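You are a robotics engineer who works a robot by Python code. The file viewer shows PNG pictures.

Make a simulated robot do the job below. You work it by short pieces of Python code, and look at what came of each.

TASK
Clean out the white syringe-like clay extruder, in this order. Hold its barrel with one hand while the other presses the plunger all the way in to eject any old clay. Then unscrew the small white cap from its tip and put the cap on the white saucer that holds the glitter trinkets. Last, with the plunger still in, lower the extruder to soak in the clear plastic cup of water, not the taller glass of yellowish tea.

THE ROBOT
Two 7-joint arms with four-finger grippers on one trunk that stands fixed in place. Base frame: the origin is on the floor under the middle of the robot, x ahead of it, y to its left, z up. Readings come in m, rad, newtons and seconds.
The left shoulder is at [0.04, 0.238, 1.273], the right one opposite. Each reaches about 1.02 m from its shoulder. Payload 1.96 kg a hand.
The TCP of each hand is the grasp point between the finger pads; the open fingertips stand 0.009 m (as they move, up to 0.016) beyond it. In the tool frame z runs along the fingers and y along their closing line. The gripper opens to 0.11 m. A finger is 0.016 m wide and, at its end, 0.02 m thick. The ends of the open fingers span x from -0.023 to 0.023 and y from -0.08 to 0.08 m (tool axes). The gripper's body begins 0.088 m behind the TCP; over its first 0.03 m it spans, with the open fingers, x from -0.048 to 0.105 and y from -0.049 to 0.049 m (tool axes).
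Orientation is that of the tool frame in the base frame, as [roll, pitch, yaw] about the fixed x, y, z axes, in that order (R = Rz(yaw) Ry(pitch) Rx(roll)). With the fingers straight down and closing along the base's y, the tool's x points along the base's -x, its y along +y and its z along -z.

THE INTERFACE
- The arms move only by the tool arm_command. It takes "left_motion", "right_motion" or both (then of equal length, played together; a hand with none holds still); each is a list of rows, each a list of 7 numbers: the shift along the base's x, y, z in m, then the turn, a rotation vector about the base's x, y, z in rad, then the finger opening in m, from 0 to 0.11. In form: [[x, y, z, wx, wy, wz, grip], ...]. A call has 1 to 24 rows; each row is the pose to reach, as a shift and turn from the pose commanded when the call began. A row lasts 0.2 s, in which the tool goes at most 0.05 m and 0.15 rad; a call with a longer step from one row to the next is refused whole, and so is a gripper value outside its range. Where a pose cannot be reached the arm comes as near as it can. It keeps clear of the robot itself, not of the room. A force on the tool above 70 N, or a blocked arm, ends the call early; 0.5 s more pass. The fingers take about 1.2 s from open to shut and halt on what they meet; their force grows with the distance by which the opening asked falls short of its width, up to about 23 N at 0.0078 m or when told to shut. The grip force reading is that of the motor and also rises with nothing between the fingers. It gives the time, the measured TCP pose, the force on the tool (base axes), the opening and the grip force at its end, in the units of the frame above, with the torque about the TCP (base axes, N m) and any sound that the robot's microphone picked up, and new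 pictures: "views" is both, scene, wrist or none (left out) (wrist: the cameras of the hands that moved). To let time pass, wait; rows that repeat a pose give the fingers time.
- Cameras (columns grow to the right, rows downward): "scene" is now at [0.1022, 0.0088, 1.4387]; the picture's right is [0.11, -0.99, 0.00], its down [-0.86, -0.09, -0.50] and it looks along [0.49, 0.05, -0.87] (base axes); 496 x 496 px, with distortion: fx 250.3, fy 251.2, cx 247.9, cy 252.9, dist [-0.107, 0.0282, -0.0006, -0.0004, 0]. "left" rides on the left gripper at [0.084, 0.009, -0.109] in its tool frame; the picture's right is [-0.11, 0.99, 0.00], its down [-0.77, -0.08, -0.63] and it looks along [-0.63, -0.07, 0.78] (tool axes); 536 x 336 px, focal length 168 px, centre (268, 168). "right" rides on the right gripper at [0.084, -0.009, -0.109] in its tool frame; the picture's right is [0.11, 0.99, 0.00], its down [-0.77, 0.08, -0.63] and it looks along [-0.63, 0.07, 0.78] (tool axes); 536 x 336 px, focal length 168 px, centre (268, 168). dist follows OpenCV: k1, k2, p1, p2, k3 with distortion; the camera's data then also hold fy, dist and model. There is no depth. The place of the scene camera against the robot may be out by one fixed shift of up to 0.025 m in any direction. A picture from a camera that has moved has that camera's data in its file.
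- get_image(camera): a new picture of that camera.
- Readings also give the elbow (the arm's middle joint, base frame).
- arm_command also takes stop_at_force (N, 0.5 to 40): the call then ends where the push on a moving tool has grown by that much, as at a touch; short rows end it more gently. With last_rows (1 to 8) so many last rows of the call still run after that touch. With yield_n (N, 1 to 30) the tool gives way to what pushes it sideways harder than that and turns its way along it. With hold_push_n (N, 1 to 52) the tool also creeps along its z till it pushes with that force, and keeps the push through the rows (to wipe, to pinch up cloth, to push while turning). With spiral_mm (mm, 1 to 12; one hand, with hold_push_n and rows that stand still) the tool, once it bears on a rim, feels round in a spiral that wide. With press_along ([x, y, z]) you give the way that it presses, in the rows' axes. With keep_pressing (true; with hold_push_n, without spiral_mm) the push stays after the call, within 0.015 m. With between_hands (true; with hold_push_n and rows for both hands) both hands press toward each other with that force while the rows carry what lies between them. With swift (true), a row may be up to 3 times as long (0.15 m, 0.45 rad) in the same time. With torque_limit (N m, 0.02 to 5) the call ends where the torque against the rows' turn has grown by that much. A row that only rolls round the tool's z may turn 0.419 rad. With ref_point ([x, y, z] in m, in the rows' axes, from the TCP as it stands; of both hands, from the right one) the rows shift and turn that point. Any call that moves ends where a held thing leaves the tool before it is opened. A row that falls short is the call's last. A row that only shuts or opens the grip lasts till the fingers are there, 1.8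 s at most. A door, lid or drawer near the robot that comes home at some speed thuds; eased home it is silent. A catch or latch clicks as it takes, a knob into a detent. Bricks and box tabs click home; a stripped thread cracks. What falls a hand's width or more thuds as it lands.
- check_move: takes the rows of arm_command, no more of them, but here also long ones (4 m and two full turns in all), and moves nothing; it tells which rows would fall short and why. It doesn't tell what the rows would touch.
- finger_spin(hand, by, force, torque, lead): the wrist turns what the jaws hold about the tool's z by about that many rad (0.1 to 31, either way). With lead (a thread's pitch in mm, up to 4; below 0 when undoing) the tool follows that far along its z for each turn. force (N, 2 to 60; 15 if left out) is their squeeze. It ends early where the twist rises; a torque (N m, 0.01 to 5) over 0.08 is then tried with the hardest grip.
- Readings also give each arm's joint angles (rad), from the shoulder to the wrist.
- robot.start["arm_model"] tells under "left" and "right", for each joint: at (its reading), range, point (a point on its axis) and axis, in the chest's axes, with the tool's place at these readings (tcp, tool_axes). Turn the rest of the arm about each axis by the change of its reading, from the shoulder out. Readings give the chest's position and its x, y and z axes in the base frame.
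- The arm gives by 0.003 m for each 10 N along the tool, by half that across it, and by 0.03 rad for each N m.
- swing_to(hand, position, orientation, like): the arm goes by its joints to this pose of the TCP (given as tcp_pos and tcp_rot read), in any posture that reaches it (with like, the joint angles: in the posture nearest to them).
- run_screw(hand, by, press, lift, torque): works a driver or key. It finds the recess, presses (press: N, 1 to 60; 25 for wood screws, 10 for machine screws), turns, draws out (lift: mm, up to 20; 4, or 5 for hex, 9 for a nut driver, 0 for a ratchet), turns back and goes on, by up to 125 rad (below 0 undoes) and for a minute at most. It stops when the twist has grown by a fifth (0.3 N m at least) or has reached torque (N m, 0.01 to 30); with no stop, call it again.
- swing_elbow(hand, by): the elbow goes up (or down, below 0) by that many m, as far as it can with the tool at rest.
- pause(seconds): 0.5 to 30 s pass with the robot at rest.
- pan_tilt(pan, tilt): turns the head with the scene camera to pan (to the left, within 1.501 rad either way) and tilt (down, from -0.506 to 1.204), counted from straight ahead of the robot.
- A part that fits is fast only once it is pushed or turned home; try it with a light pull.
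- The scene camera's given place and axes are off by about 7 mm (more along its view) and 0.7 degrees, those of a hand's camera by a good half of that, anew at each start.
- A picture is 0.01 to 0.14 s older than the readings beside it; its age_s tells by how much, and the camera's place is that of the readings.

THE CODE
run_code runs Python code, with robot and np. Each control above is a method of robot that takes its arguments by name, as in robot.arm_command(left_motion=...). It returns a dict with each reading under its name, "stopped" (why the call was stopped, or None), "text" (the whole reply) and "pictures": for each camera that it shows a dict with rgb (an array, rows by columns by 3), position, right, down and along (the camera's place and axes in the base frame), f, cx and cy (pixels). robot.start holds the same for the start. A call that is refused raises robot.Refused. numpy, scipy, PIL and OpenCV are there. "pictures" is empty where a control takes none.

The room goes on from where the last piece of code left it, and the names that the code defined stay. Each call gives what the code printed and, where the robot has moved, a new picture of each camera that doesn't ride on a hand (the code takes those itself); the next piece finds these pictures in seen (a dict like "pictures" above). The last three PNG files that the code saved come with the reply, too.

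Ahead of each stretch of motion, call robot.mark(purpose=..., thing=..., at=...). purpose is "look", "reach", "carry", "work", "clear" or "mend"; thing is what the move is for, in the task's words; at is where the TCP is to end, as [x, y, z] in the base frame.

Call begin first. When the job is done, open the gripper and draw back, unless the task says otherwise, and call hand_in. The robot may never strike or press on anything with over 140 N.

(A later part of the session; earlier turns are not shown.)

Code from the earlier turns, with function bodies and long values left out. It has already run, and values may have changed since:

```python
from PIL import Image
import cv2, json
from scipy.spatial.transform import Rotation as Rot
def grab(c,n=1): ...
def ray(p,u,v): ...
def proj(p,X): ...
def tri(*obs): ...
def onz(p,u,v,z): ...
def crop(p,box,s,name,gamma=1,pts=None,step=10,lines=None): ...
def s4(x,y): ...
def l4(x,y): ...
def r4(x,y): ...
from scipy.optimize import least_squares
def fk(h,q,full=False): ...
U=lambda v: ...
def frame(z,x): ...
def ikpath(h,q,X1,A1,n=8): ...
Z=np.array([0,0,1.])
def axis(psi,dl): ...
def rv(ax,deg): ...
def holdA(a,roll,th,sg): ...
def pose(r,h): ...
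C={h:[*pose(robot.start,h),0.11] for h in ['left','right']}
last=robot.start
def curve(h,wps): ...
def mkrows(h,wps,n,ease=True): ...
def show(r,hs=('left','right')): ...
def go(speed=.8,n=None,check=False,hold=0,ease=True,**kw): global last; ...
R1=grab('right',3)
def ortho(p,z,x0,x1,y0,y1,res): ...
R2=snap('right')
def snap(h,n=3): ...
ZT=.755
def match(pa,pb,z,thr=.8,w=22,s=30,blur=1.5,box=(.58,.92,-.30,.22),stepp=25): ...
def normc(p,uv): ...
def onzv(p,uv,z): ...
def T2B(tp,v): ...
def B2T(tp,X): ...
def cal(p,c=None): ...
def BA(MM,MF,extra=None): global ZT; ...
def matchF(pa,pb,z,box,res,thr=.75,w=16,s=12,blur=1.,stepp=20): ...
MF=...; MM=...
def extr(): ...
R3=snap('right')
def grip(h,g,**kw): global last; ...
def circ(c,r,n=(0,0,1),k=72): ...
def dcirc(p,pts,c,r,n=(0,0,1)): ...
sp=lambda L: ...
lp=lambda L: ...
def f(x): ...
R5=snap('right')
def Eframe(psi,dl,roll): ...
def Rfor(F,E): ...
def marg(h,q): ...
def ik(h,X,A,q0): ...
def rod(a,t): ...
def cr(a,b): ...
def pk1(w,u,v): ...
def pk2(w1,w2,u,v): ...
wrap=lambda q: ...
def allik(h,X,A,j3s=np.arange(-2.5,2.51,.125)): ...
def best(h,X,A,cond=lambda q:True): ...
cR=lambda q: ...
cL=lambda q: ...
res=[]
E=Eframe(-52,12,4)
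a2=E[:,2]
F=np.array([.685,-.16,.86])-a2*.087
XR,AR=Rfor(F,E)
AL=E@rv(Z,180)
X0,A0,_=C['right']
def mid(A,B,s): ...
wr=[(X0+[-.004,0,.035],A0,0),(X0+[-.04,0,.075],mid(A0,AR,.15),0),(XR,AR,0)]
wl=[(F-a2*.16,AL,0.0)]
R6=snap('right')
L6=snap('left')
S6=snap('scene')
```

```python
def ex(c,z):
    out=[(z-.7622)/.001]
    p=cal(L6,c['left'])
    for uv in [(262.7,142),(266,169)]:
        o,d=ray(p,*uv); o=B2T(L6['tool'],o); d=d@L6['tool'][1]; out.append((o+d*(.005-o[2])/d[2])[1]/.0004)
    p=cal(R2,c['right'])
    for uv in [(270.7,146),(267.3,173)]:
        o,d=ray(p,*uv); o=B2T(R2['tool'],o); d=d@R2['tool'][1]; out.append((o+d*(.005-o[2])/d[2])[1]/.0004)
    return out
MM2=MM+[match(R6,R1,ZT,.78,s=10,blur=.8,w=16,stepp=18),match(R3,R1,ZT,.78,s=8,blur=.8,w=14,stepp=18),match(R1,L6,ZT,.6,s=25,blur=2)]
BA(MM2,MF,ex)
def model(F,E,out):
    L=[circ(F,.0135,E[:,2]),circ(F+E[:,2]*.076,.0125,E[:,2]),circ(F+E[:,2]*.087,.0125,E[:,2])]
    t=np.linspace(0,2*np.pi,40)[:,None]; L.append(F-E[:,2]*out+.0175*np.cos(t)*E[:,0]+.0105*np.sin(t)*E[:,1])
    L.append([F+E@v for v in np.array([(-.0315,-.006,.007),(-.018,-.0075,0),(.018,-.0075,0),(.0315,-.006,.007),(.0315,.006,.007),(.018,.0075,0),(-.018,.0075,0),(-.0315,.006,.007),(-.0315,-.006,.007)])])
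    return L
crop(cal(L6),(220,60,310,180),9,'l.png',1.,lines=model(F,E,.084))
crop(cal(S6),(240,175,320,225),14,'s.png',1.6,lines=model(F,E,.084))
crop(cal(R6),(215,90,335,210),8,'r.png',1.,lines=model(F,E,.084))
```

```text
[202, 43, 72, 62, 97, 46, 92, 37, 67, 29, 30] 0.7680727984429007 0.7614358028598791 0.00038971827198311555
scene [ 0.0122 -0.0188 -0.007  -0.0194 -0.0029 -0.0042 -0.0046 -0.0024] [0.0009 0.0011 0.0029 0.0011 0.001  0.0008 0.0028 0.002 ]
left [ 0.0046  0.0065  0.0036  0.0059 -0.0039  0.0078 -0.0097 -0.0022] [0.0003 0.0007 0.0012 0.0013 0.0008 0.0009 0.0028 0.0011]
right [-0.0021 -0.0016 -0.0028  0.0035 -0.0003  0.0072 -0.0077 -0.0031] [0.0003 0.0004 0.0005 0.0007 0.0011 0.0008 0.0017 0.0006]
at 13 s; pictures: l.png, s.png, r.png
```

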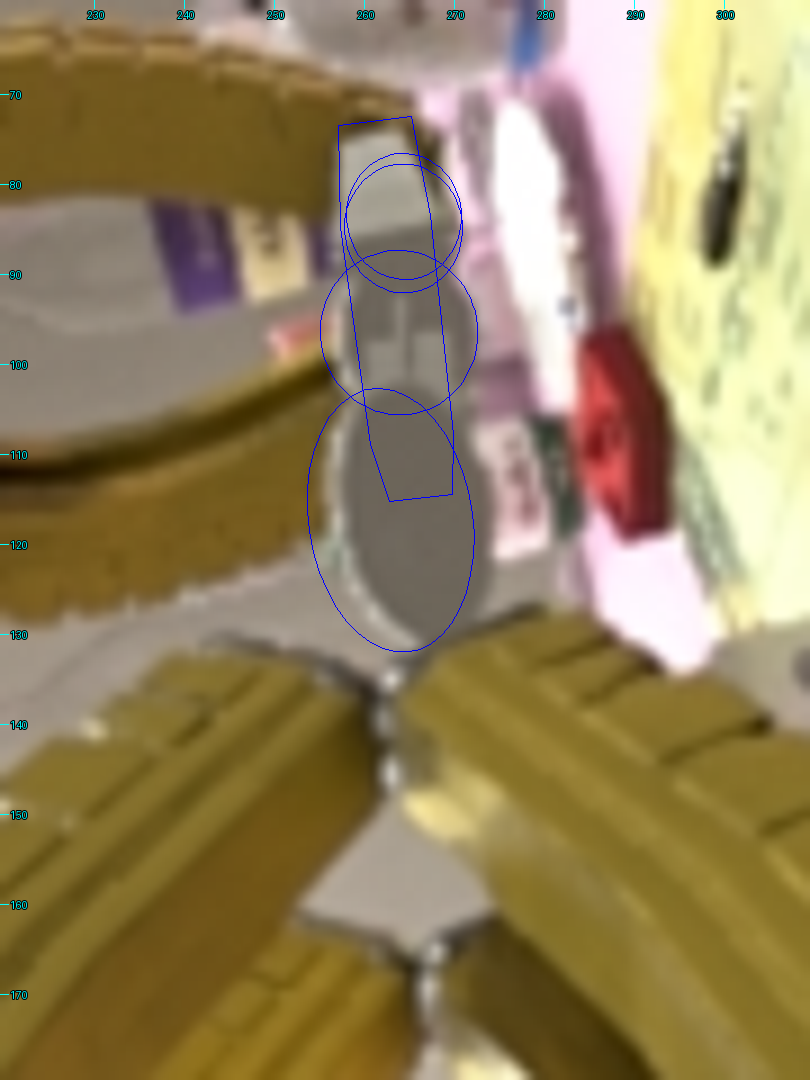

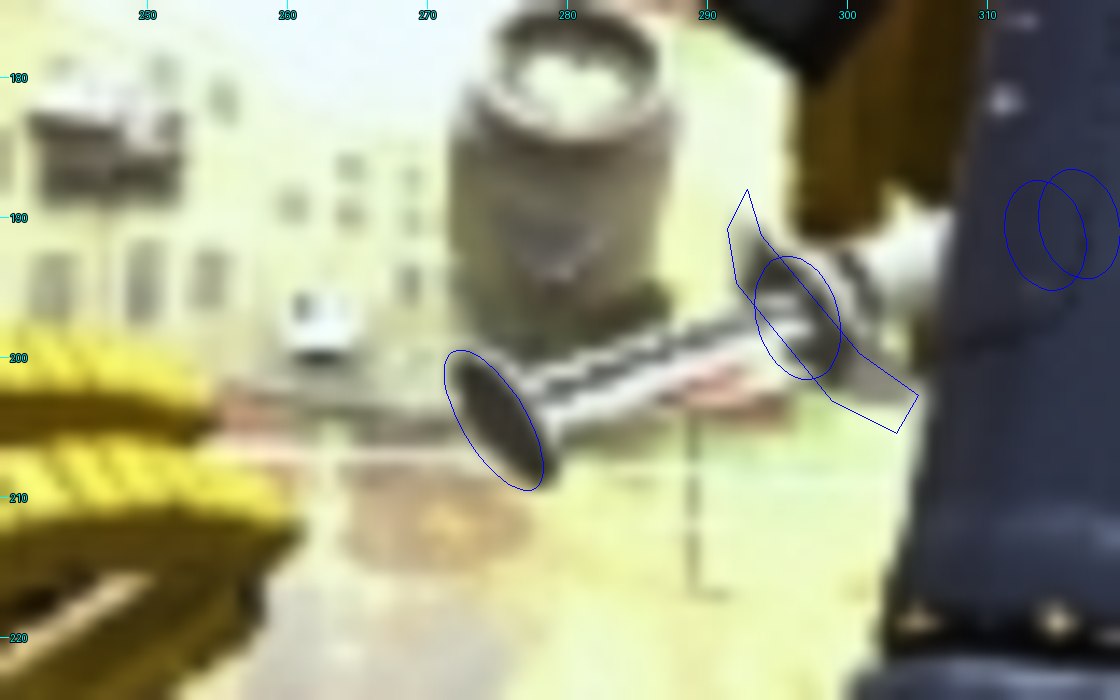

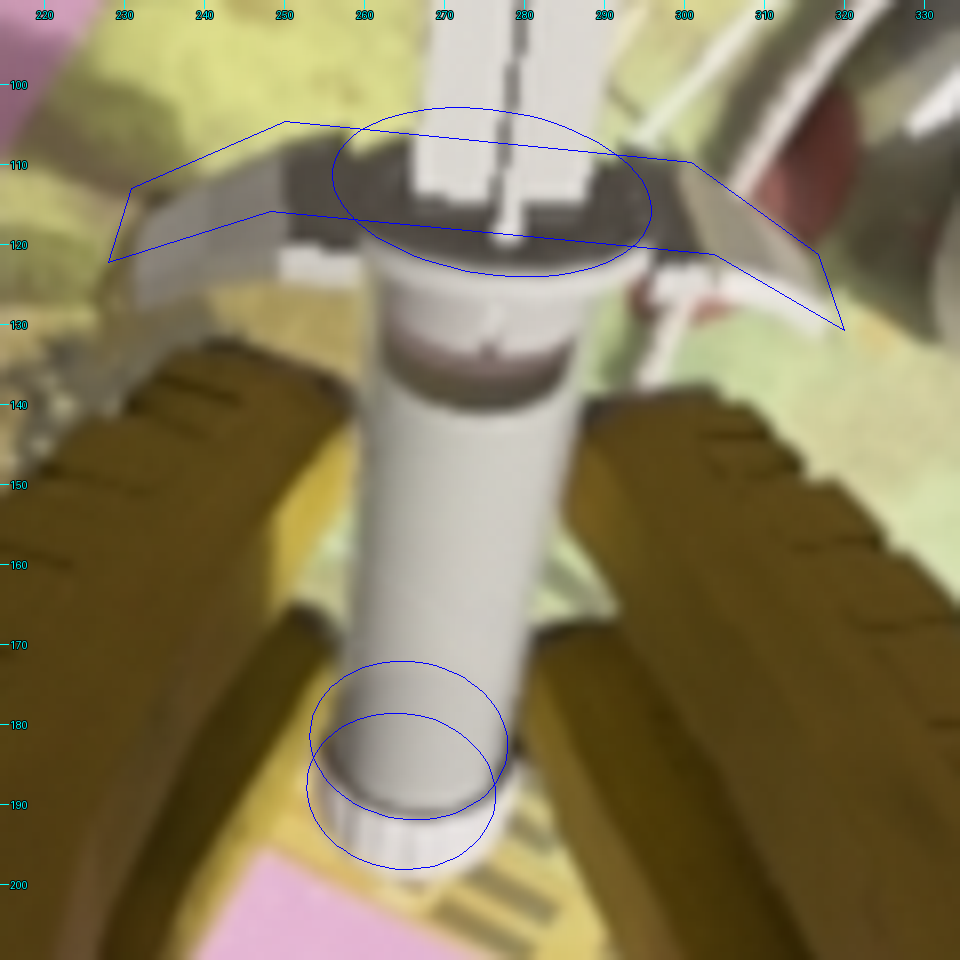

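```python
yL=AL[:,1]
F1=F+.0013*yL+.002*a2; a3=U(a2-.015*yL)
TH=F1-a3*.085
print(TH,tri((cal(L6),265.2,117),(cal(S6),275.3,204.5)))
robot.mark(purpose='reach',thing='plunger',at=(TH-a3*.02).tolist())
r=go(left=[(TH-a3*.02,AL,0.)],speed=.6)
robot.mark(purpose='work',thing='plunger',at=(F1-a3*.02).tolist())
r=go(left=[(TH+a3*.018,AL,0.)],n=6,ease=False,hold=0,stop_at_force=18)
def rep():
    for h in ['left','right']: print(h,'pos in E',(np.array(last[h+'_tcp_pos'])-F1)@E,'F in E',np.array(last[h+'_wrist_force'])@E,'T',np.array(last[h+'_ft_torque'])@E)
rep()
R7=snap('right');L7=snap('left')
crop(R7,(130,0,400,260),4,'r.png',1.,step=20)
crop(L7,(160,40,370,220),5,'l.png',1.,step=10)
```

```text
[ 0.5824 -0.0284  0.8928] (array([ 0.5847, -0.0301,  0.8924]), [array([-0. ,  0.2]), array([0.1, 0.1])])
t 14.4 stopped None []
left [0.5719, -0.0152, 0.8967] [-1.782, 0.068, -2.492] F [-0.2, 0.1, 0.1] T [-0.01, 0.04, -0.01] gap 0.0 20.3 q [0.353, 0.457, -0.803, 1.894, -2.618, 0.492, -1.834] el [0.2029, 0.4117, 0.8984]
right [0.6601, -0.1286, 0.8757] [3.074, -0.058, 2.226] F [-0.5, -0.1, -0.4] T [-0.02, 0.0, 0.0] gap 0.0198 24.2 q [0.696, -0.264, 0.136, 1.407, 1.623, 2.852, 2.721] el [0.3422, -0.1277, 0.9661]
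t 16.4 stopped None []
left [0.5943, -0.0412, 0.8893] [-1.782, 0.068, -2.492] F [-1.0, 1.2, 0.2] T [-0.06, 0.0, -0.05] gap 0.0 19.9 q [0.4, 0.389, -0.829, 1.799, -2.615, 0.476, -1.847] el [0.2241, 0.3874, 0.8946]
right [0.6601, -0.1298, 0.8746] [3.074, -0.056, 2.226] F [0.8, -2.5, -0.6] T [-0.02, -0.03, 0.07] gap 0.0198 23.4 q [0.696, -0.262, 0.136, 1.407, 1.625, 2.85, 2.721] el [0.3422, -0.1277, 0.9661]
left pos in E [ 0.0015 -0.0012 -0.0673] F in E [-0.0581 -0.1252 -1.5687] T [-0.0511 -0.0532 -0.0257]
right pos in E [-0.0006  0.0075  0.0437] F in E [-0.9118 -0.0113  2.5335] T [-0.0292  0.073  -0.0035]
at 16 s; pictures: scene, r.png, l.png
```

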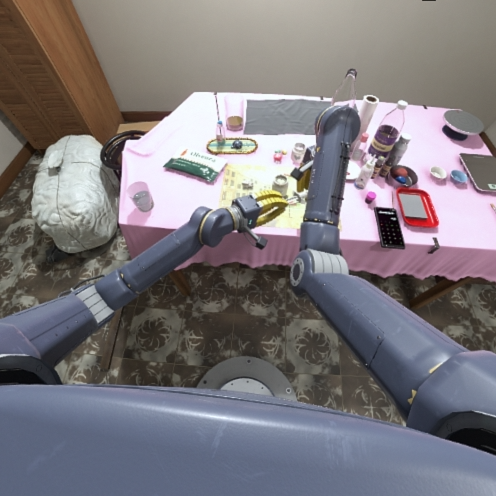

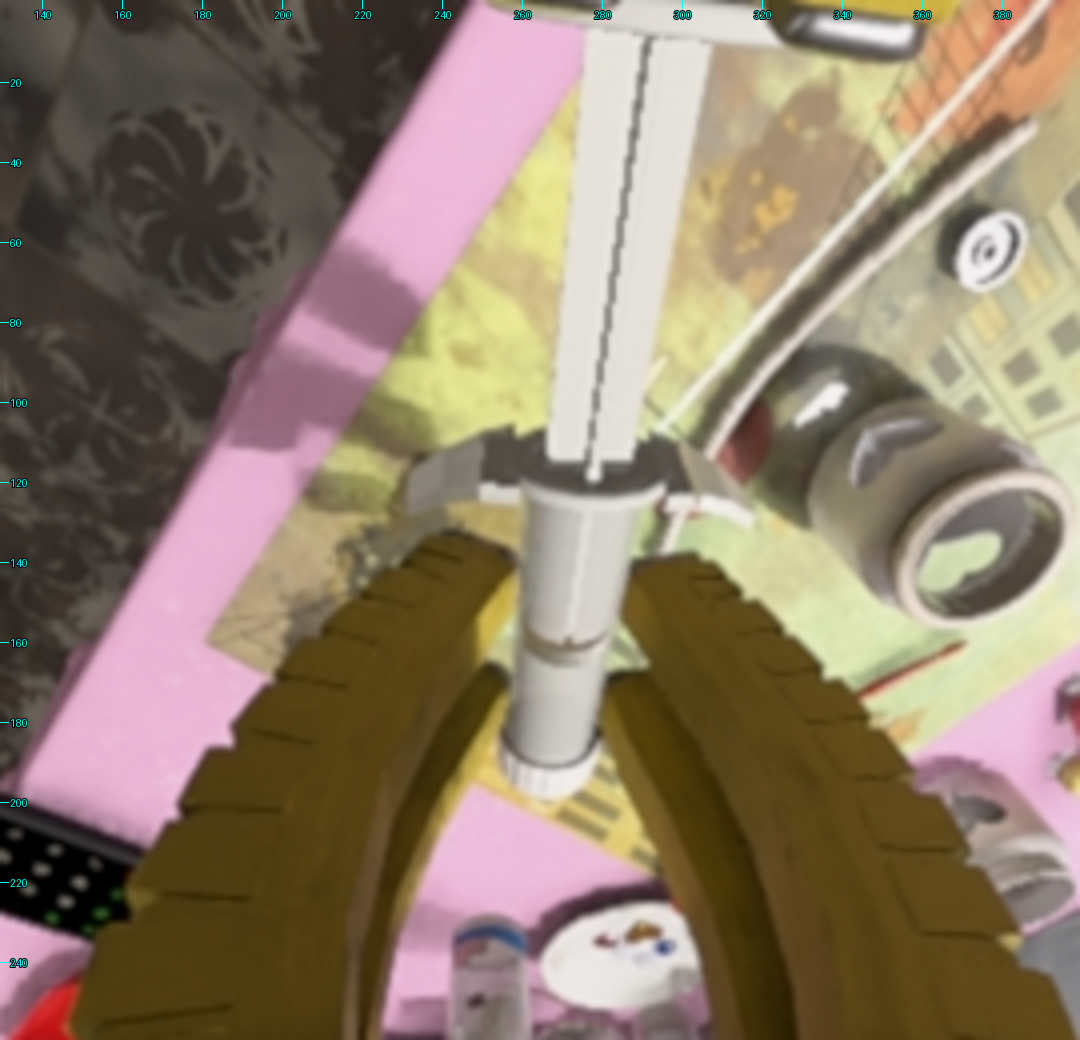

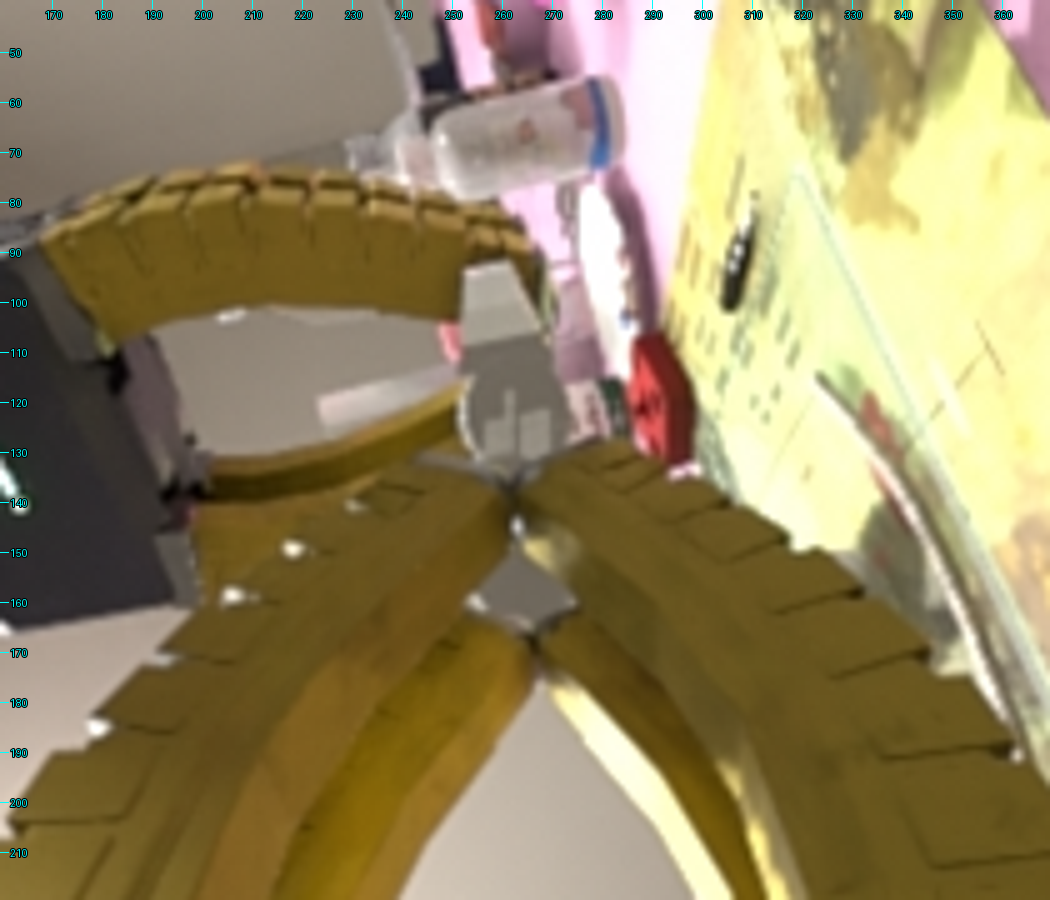

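```python
r=go(left=[(F1-a3*.008,AL,0.)],n=12,ease=False,stop_at_force=8)
rep()
R8=snap('right');L8=snap('left');S8=snap('scene')
crop(R8,(130,0,400,260),4,'r.png',1.,step=20)
crop(L8,(160,70,370,250),5,'l.png',1.,step=10)
crop(R8,(220,70,335,215),7,'r2.png',1.3,step=10)
```

```text
t 19.1 stopped stopped in row 11 (left hand): the force on the tool changed by as much as was asked; the commanded pose now lies on the row's line, as far along as the tool got []
left [0.619, -0.0758, 0.8814] [-1.782, 0.068, -2.492] F [-0.8, 1.5, 0.9] T [-0.02, 0.03, -0.05] gap 0.0 20.0 q [0.452, 0.314, -0.859, 1.688, -2.604, 0.45, -1.859] el [0.2486, 0.3535, 0.8961]
right [0.6606, -0.133, 0.8749] [3.074, -0.058, 2.226] F [1.9, -1.0, -0.9] T [0.01, 0.01, 0.04] gap 0.0194 23.6 q [0.698, -0.258, 0.141, 1.405, 1.628, 2.847, 2.719] el [0.3425, -0.1314, 0.9671]
left pos in E [-0.0003  0.     -0.0241] F in E [ 0.3295  0.5104 -1.8251] T [-0.0012 -0.0564 -0.0248]
right pos in E [-0.0021  0.0085  0.0464] F in E [ 0.8464 -0.5336  2.1021] T [ 0.0167  0.0377 -0.01  ]
at 19 s; pictures: scene, r.png, l.png, r2.png
```

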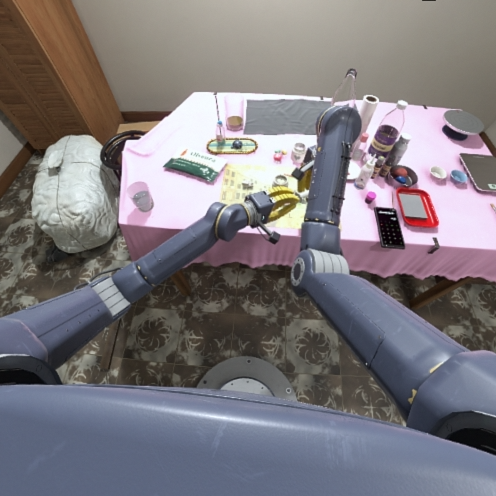

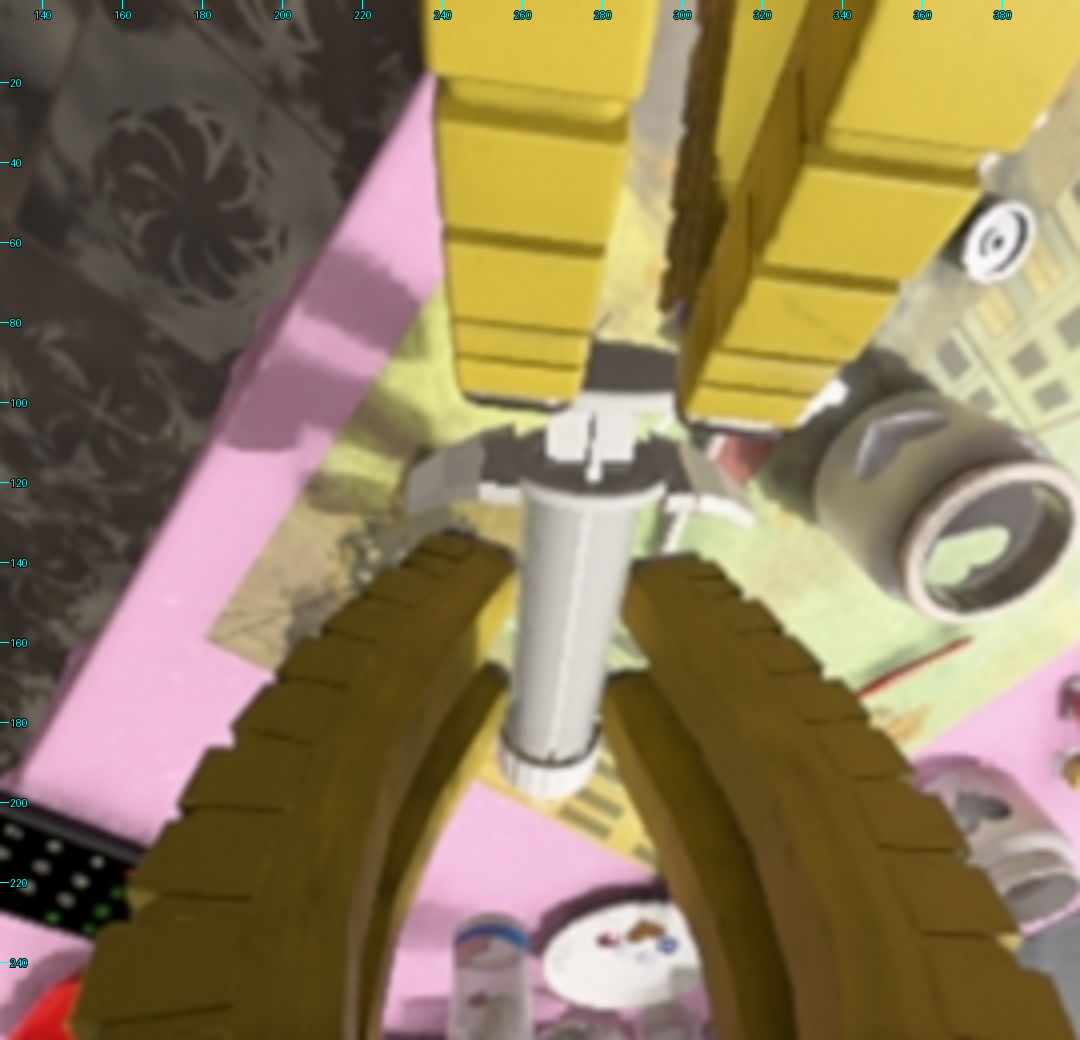

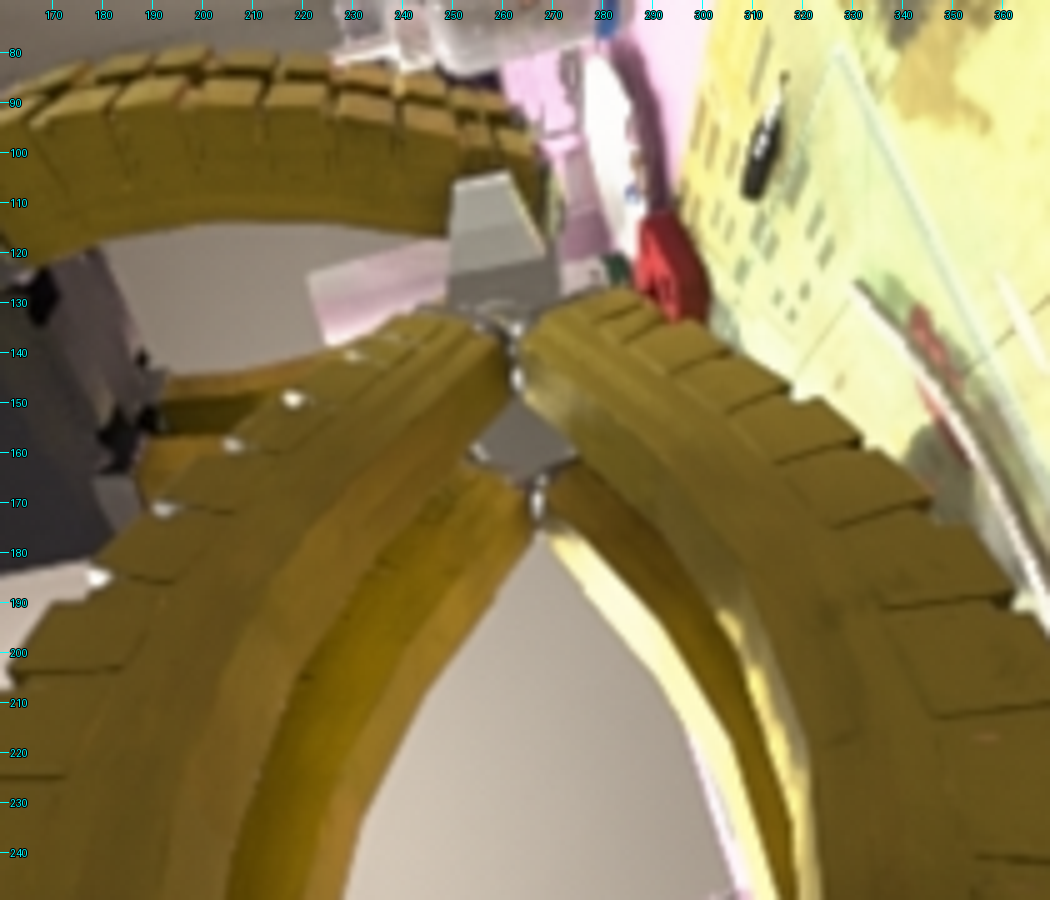

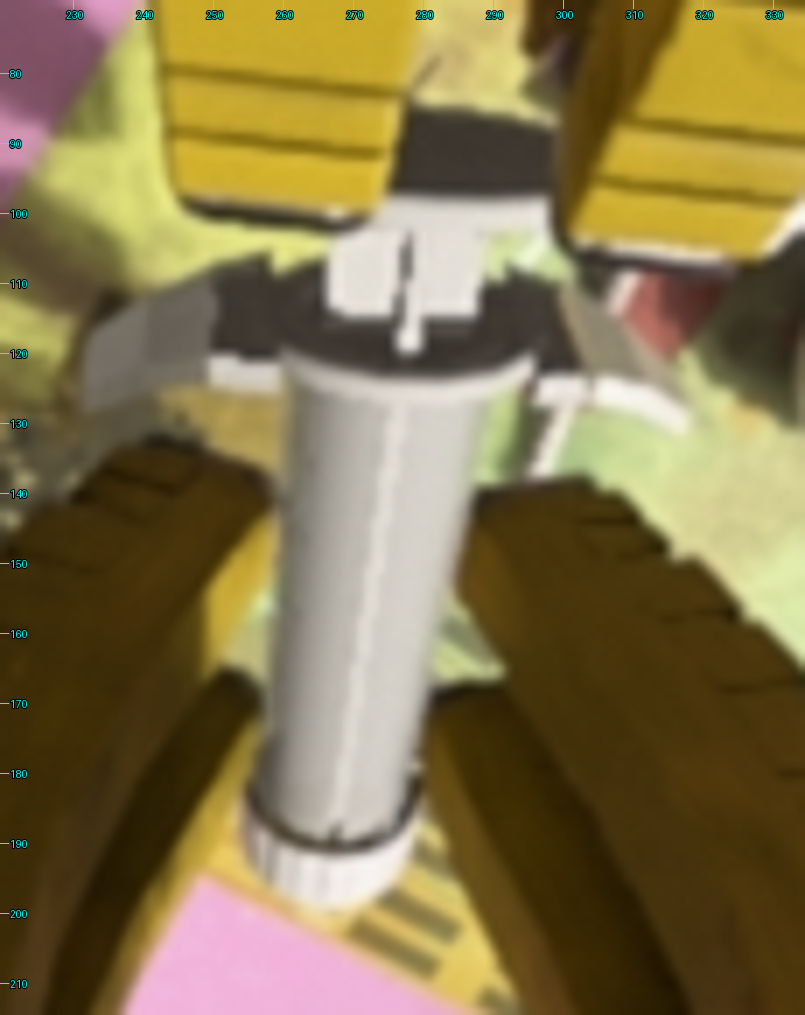

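```python
r=go(left=[(C['left'][0]+a3*.006,C['left'][1],0.)],n=3,ease=False,hold=2,stop_at_force=20)
rep()
R9=snap('right');L9=snap('left')
crop(R9,(220,70,335,215),7,'r2.png',1.3,step=10)
```

```text
t 20.2 stopped None []
left [0.6209, -0.0775, 0.8794] [-1.78, 0.067, -2.494] F [-7.9, 5.1, 2.3] T [-0.07, -0.04, -0.09] gap 0.0008 17.9 q [0.457, 0.311, -0.864, 1.676, -2.594, 0.442, -1.861] el [0.2499, 0.3503, 0.8995]
right [0.6629, -0.1346, 0.875] [3.075, -0.053, 2.219] F [8.6, -5.4, -3.3] T [-0.08, -0.05, -0.14] gap 0.0189 23.8 q [0.696, -0.257, 0.14, 1.405, 1.635, 2.836, 2.733] el [0.3425, -0.1314, 0.9671]
left pos in E [ 0.0001 -0.0015 -0.0212] F in E [-3.0498  0.6172 -9.1667] T [-0.0859 -0.0847  0.0074]
right pos in E [-0.0012  0.0091  0.049 ] F in E [ 3.3572 -1.4801 10.0274] T [-0.1033 -0.1321  0.0195]
at 20 s; pictures: scene, r2.png
```

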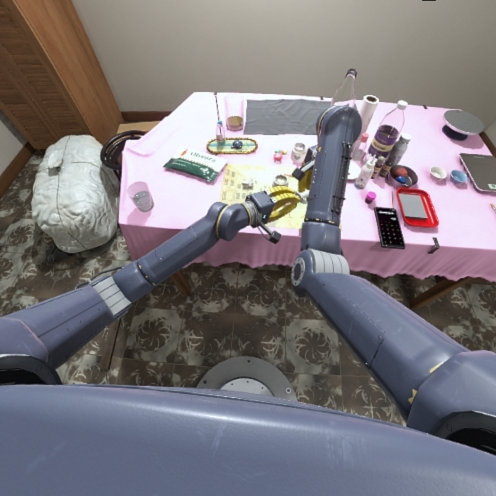

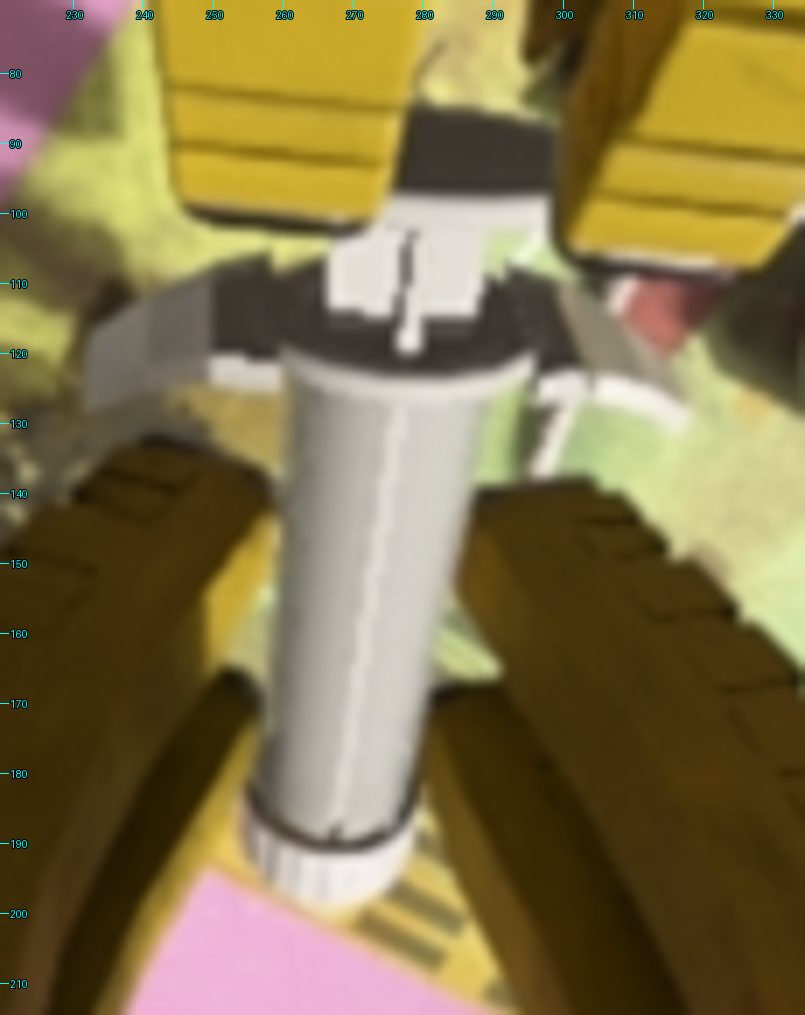

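```python
def toolview(p,x,name=None,res=.0002,yr=.06,z0=-.07,z1=.03):
    ys=np.arange(-yr,yr,res); zs=np.arange(z1,z0,-res); Y,Zz=np.meshgrid(ys,zs)
    uv=proj(cal(p),T2B(p['tool'],np.c_[np.full(Y.size,x),Y.ravel(),Zz.ravel()])).astype(np.float32)
    im=cv2.remap((255*(p['rgb']/255)**.7).astype(np.float32),uv[:,0].reshape(Y.shape),uv[:,1].reshape(Y.shape),cv2.INTER_CUBIC).clip(0,255).astype(np.uint8)
    im[::50,::3]=(0,0,255); im[::3,::50]=(0,0,255); im[int(round(z1/res))]=(255,0,0); im[:,int(round(yr/res))]=(255,0,0); return im
Image.fromarray(np.vstack([np.hstack([toolview(R5,.023),toolview(R5,-.007)]),np.hstack([toolview(L6,.023),toolview(L6,-.007)])])).save('o.png')
# extruder pose in the right tool, from the right camera
def fitE(p,x0):
    cp=cal(p); tp=p['tool']
    q=lambda L:[(220+x/7-.5,70+y/7-.5) for x,y in L]
    fl=q([(280,340),(300,358),(350,375),(410,380),(470,376),(520,362),(535,345),(300,268),(490,270)])
    cap=q([(246,795),(262,828),(295,847),(335,853),(380,845),(410,822),(422,795)])
    cap2=q([(255,865),(280,893),(325,907),(370,899),(403,872)])
    def f(x):
        Fq=T2B(tp,x[:3]); a=tp[1]@U([-1,x[3],x[4]])
        return np.r_[dcirc(cp,fl,Fq,x[5],a),dcirc(cp,cap,Fq+a*x[6],x[7],a),dcirc(cp,cap2,Fq+a*x[8],x[7],a),(x[2]-.001)/.002,(x[4]-.137)/.02]
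    s=least_squares(f,x0,x_scale=.01); return s.x,s.fun
print(*fitE(R8,[.0436,0.001,.001,0,.137,.0125,.076,.0125,.087]))
```

```text
[0.0454 0.0011 0.001  0.0099 0.1315 0.0131 0.0724 0.0125 0.0848] [ 0.3718  0.6665  0.0367  0.7652  0.8097  0.2152  0.4012  1.0825  0.5488  0.1885  0.5838  0.1676  0.2902  0.3107  0.2732  0.0286  0.4083  0.0557  0.1069
  0.0528  0.1521  0.     -0.2759]
at 20 s; pictures: o.png
```

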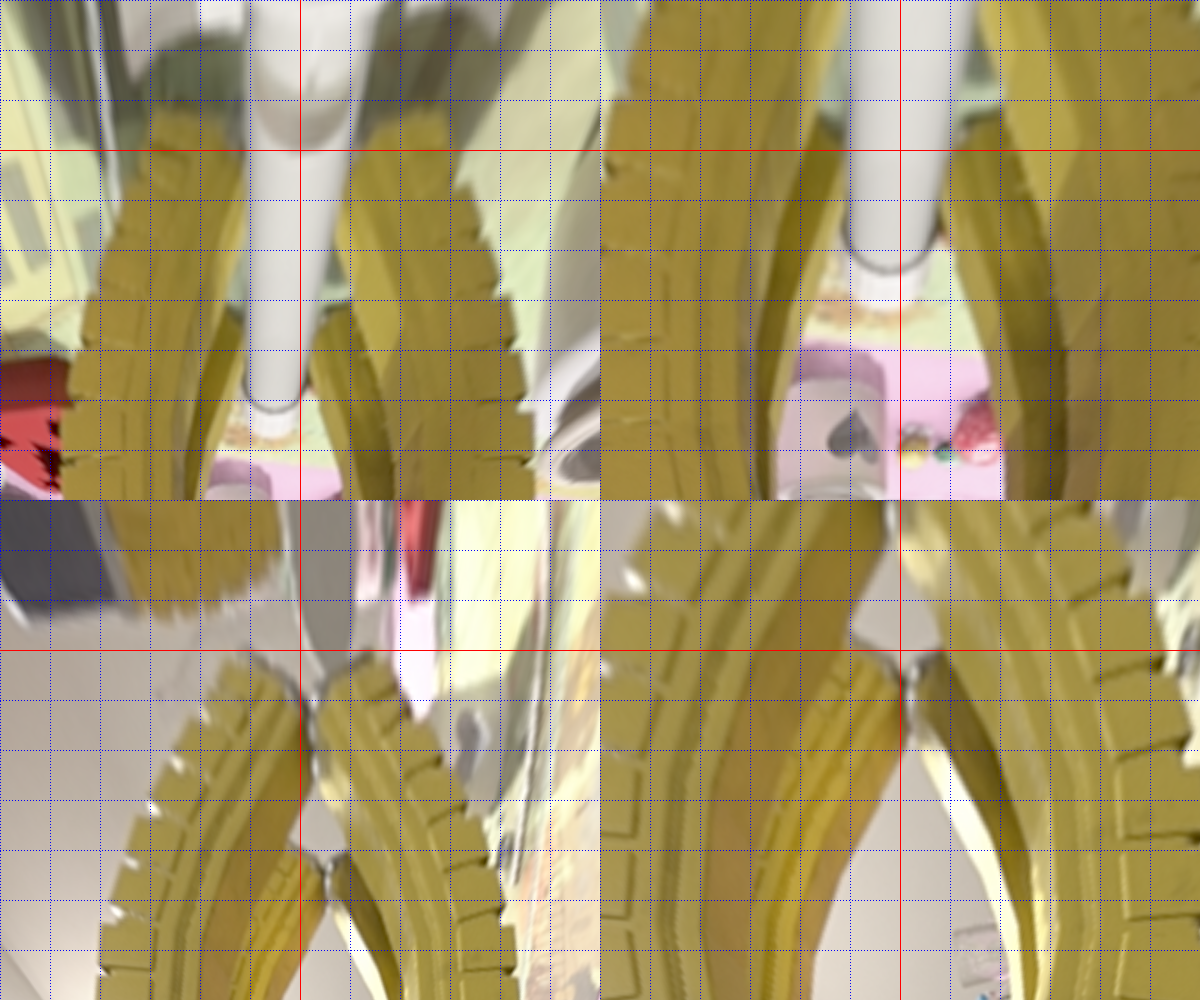

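```python
c8=cal(R8); tl=R8['tools']['left']
for v in [(-.007,-.018,.013),(.007,-.018,.013),(-.023,-.018,.013),(.023,-.018,.013)]: print(v,proj(c8,T2B(tl,v)))
tpR=(C['right'][0],C['right'][1])
Fq=T2B(tpR,[.0445,.0005,.0012]); aq=tpR[1]@U([-1,.003,.134]); print((Fq-F1)@E,aq@E)
AL2=frame(aq,AL[:,0])
robot.mark(purpose='reach',thing='top of the extruder barrel',at=(Fq+aq*.001).tolist())
def rowsabs(h,L):
    rows=[[*map(float,np.array(X)-C[h][0]),*map(float,Rot.from_matrix(A@C[h][1].T).as_rotvec()),float(g)] for X,A,g in L]; return rows
def run(h,L,**kw):
    global last
    r=robot.arm_command(**{h+'_motion':rowsabs(h,L)},**kw); last=r
    C[h]=[np.array(L[-1][0]),L[-1][1],L[-1][2]] if not r['stopped'] else [*pose(r,h),L[-1][2]]
    show(r); return r
r=run('left',[(Fq+aq*d,AL2,g) for d,g in [(-.028,0),(-.032,.042),(-.032,.042),(-.032,.042),(-.031,.042),(-.024,.042),(-.014,.042),(-.005,.042),(0.000,.042)]])
rep()
R10=snap('right');L10=snap('left')
crop(R10,(200,50,355,215),6,'r2.png',1.1,step=10)
crop(L10,(180,80,350,220),6,'l.png',1.,step=10)
```

```text
(-0.007, -0.018, 0.013) [294.918  110.7031]
(0.007, -0.018, 0.013) [269.6859 108.1917]
(-0.023, -0.018, 0.013) [323.1221 113.5203]
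(0.023, -0.018, 0.013) [240.2096 105.2686]
[ 0.0002 -0.0003 -0.0008] [0.0039 0.018  0.9998]
t 22.4 stopped None []
left [0.6348, -0.0927, 0.8765] [-1.76, 0.065, -2.485] F [-0.5, 0.0, -0.2] T [-0.01, 0.03, 0.04] gap 0.0435 3.0 q [0.476, 0.271, -0.874, 1.607, -2.574, 0.389, -1.868] el [0.2596, 0.3344, 0.9013]
right [0.6605, -0.131, 0.874] [3.073, -0.058, 2.226] F [-0.1, 0.4, -0.9] T [0.02, -0.02, -0.01] gap 0.0194 23.8 q [0.696, -0.26, 0.14, 1.405, 1.628, 2.848, 2.721] el [0.3418, -0.1293, 0.9639]
left pos in E [ 0.0018 -0.0001 -0.0005] F in E [-0.4112 -0.2315 -0.2595] T [ 0.0129  0.0321 -0.0375]
right pos in E [-0.001   0.0072  0.045 ] F in E [ 0.1002 -0.968  -0.1814] T [ 0.0032 -0.0042  0.0295]
at 22 s; pictures: scene, r2.png, l.png
```

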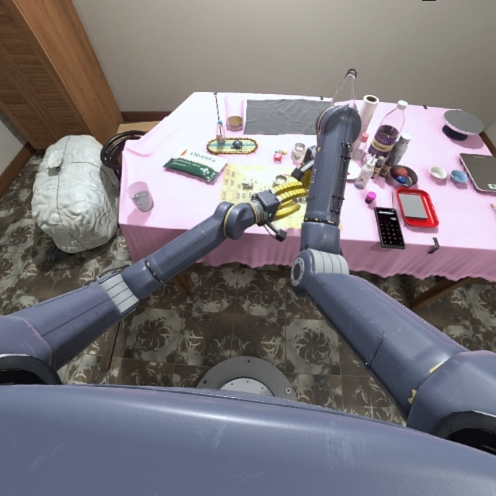

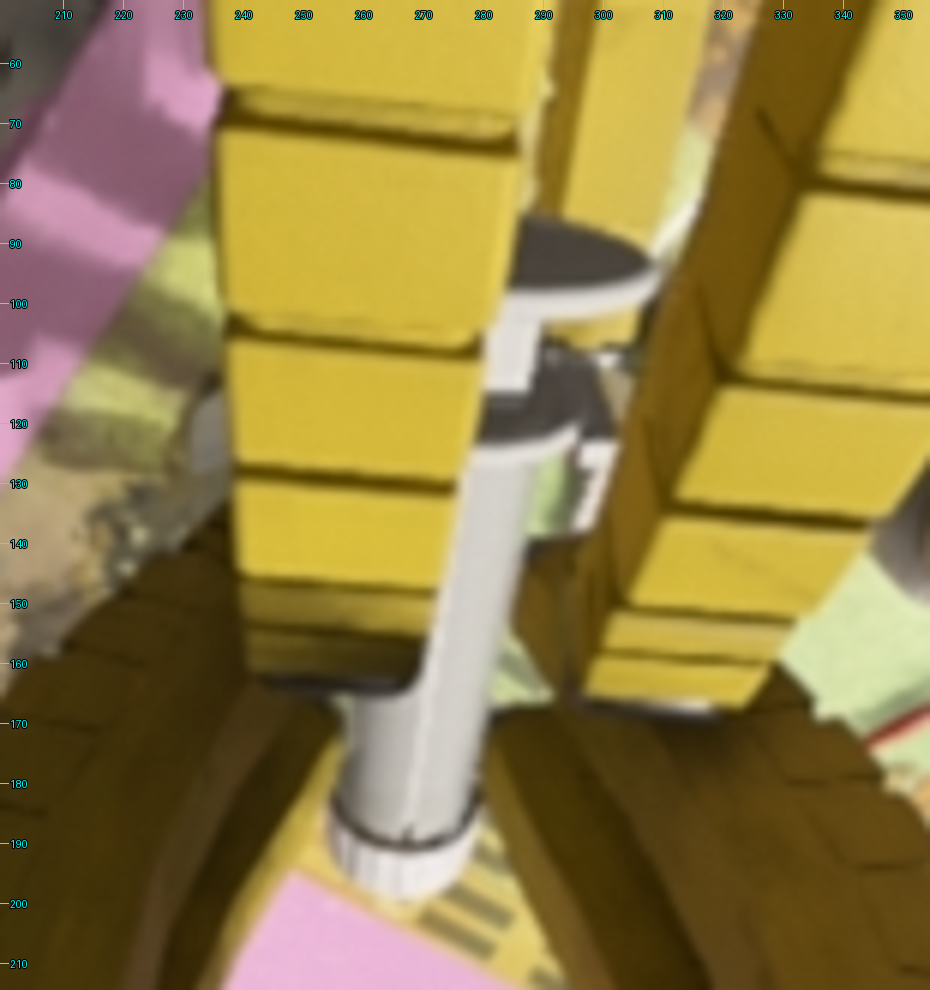

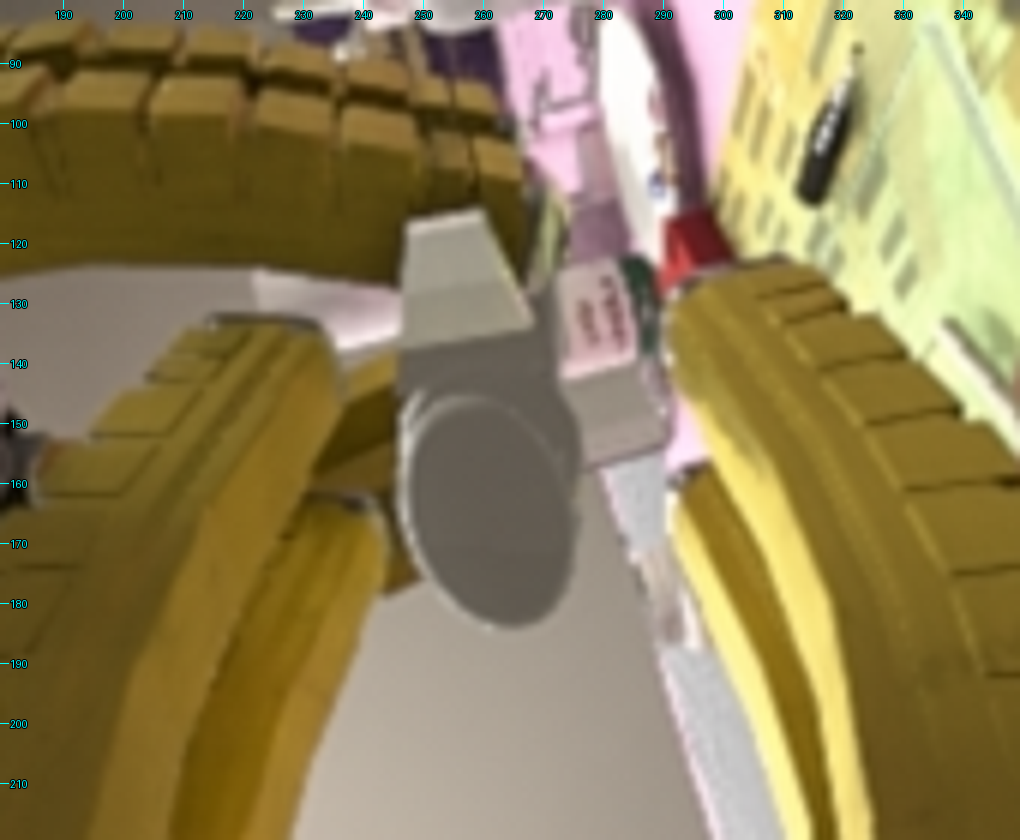

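```python
c10=cal(R10); tl=R10['tools']['left']; tr=R10['tool']
for v in [(-.007,-.036,.015),(.007,-.036,.015),(-.023,-.036,.015),(.023,-.036,.015)]: print(v,proj(c10,T2B(tl,v)),B2T(tr,T2B(tl,v)))
def onplane(p,uv,P0,n):
    o,d=ray(p,*uv); return o+d*((np.array(P0)-o)@n)/(d@n)
P0=T2B(tl,(0,-.036,.015))
for uv in [(296.5,166),(269.5,163),(325,168),(240.5,162)]: print(B2T(tr,onplane(c10,uv,P0,tl[1][:,1])))
Fq=T2B(tr,[.0445,.0005,.0012])
for uv in [(277.6,119.5),(275,130),(270,170)]: print('rib',B2T(tr,onplane(cal(R8),uv,T2B(R8['tool'],[.0445,0,-.007]),R8['tool'][1]@U([.134,0,1])))), B2T(R8['tool'],onplane(cal(R8),uv,T2B(R8['tool'],[.0445,0,-.007]),R8['tool'][1]@U([.134,0,1]))))
```

```text
Traceback (most recent call last):
  File "code27", line 9
    for uv in [(277.6,119.5),(275,130),(270,170)]: print('rib',B2T(tr,onplane(cal(R8),uv,T2B(R8['tool'],[.0445,0,-.007]),R8['tool'][1]@U([.134,0,1])))), B2T(R8['tool'],onplane(cal(R8),uv,T2B(R8['tool'],[.0445,0,-.007]),R8['tool'][1]@U([.134,0,1]))))
                                                                                                                                                                                                                                                        ^
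SyntaxError: unmatched ')'
at 22 s; pictures: none, as the robot has not moved
```

```python
c10=cal(R10); tl=R10['tools']['left']; tr=R10['tool']
for v in [(-.007,-.036,.015),(.007,-.036,.015),(-.023,-.036,.015),(.023,-.036,.015)]: print(v,proj(c10,T2B(tl,v)),B2T(tr,T2B(tl,v)))
def onplane(p,uv,P0,n):
    o,d=ray(p,*uv); return o+d*((np.array(P0)-o)@n)/(d@n)
P0=T2B(tl,(0,-.036,.015))
for uv in [(296.5,166),(269.5,163),(325,168),(240.5,162)]: print(B2T(tr,onplane(c10,uv,P0,tl[1][:,1])))
for uv in [(277.6,119.5),(275.6,130),(270,170)]:
    print('rib',B2T(tr,onplane(c10,uv,T2B(tr,[.0445,0,-.007]),tr[1]@U([.134,0,1]))))
```

```text
(-0.007, -0.036, 0.015) [292.32   165.1599] [ 0.0265  0.0102 -0.0333]
(0.007, -0.036, 0.015) [268.8438 163.4853] [ 0.0265 -0.0038 -0.0334]
(-0.023, -0.036, 0.015) [318.6206 167.0366] [ 0.0266  0.0262 -0.0333]
(0.023, -0.036, 0.015) [241.4797 161.534 ] [ 0.0264 -0.0198 -0.0334]
[ 0.0261  0.0128 -0.0333]
[ 0.0269 -0.0035 -0.0334]
[ 0.0262  0.0303 -0.0332]
[ 0.026  -0.0204 -0.0334]
rib [ 0.0427  0.0005 -0.0068]
rib [ 0.0347  0.0002 -0.0057]
rib [-0.0057  0.0009 -0.0003]
at 22 s; pictures: none, as the robot has not moved
```

```python
X=np.array(last['left_tcp_pos'])+E@[-.0036,.0026,.001]
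r=run('left',[(X,AL2,.03)])
r=grip('left',0.)
if r['stopped']: r=grip('left',0.)
rep()
R11=snap('right');L11=snap('left')
crop(R11,(200,50,355,215),6,'r2.png',1.1,step=10)
crop(L11,(180,80,350,220),6,'l.png',1.,step=10)
```

```text
t 23.1 stopped None []
left [0.6332, -0.0939, 0.8782] [-1.76, 0.065, -2.485] F [0.3, -0.5, 0.0] T [0.02, 0.0, 0.01] gap 0.0319 4.1 q [0.473, 0.265, -0.869, 1.613, -2.587, 0.4, -1.866] el [0.26, 0.3324, 0.8983]
right [0.6605, -0.1309, 0.8741] [3.073, -0.058, 2.226] F [0.4, -0.9, -0.4] T [0.02, 0.01, 0.02] gap 0.0194 23.6 q [0.696, -0.26, 0.141, 1.405, 1.628, 2.848, 2.719] el [0.3418, -0.1293, 0.9639]
t 23.7 stopped None []
left [0.6337, -0.0946, 0.878] [-1.761, 0.064, -2.485] F [1.9, -1.2, 0.6] T [-0.06, 0.03, 0.02] gap 0.0183 22.9 q [0.475, 0.264, -0.869, 1.611, -2.585, 0.398, -1.866] el [0.2584, 0.3268, 0.8998]
left pos in E [-0.0001  0.0016 -0.    ] F in E [0.8282 0.9713 1.9444] T [-0.0283  0.009  -0.0634]
right pos in E [-0.0011  0.0072  0.0445] F in E [-0.7979 -0.6439 -1.3597] T [-0.0077 -0.007   0.0608]
at 24 s; pictures: scene, r2.png, l.png
```

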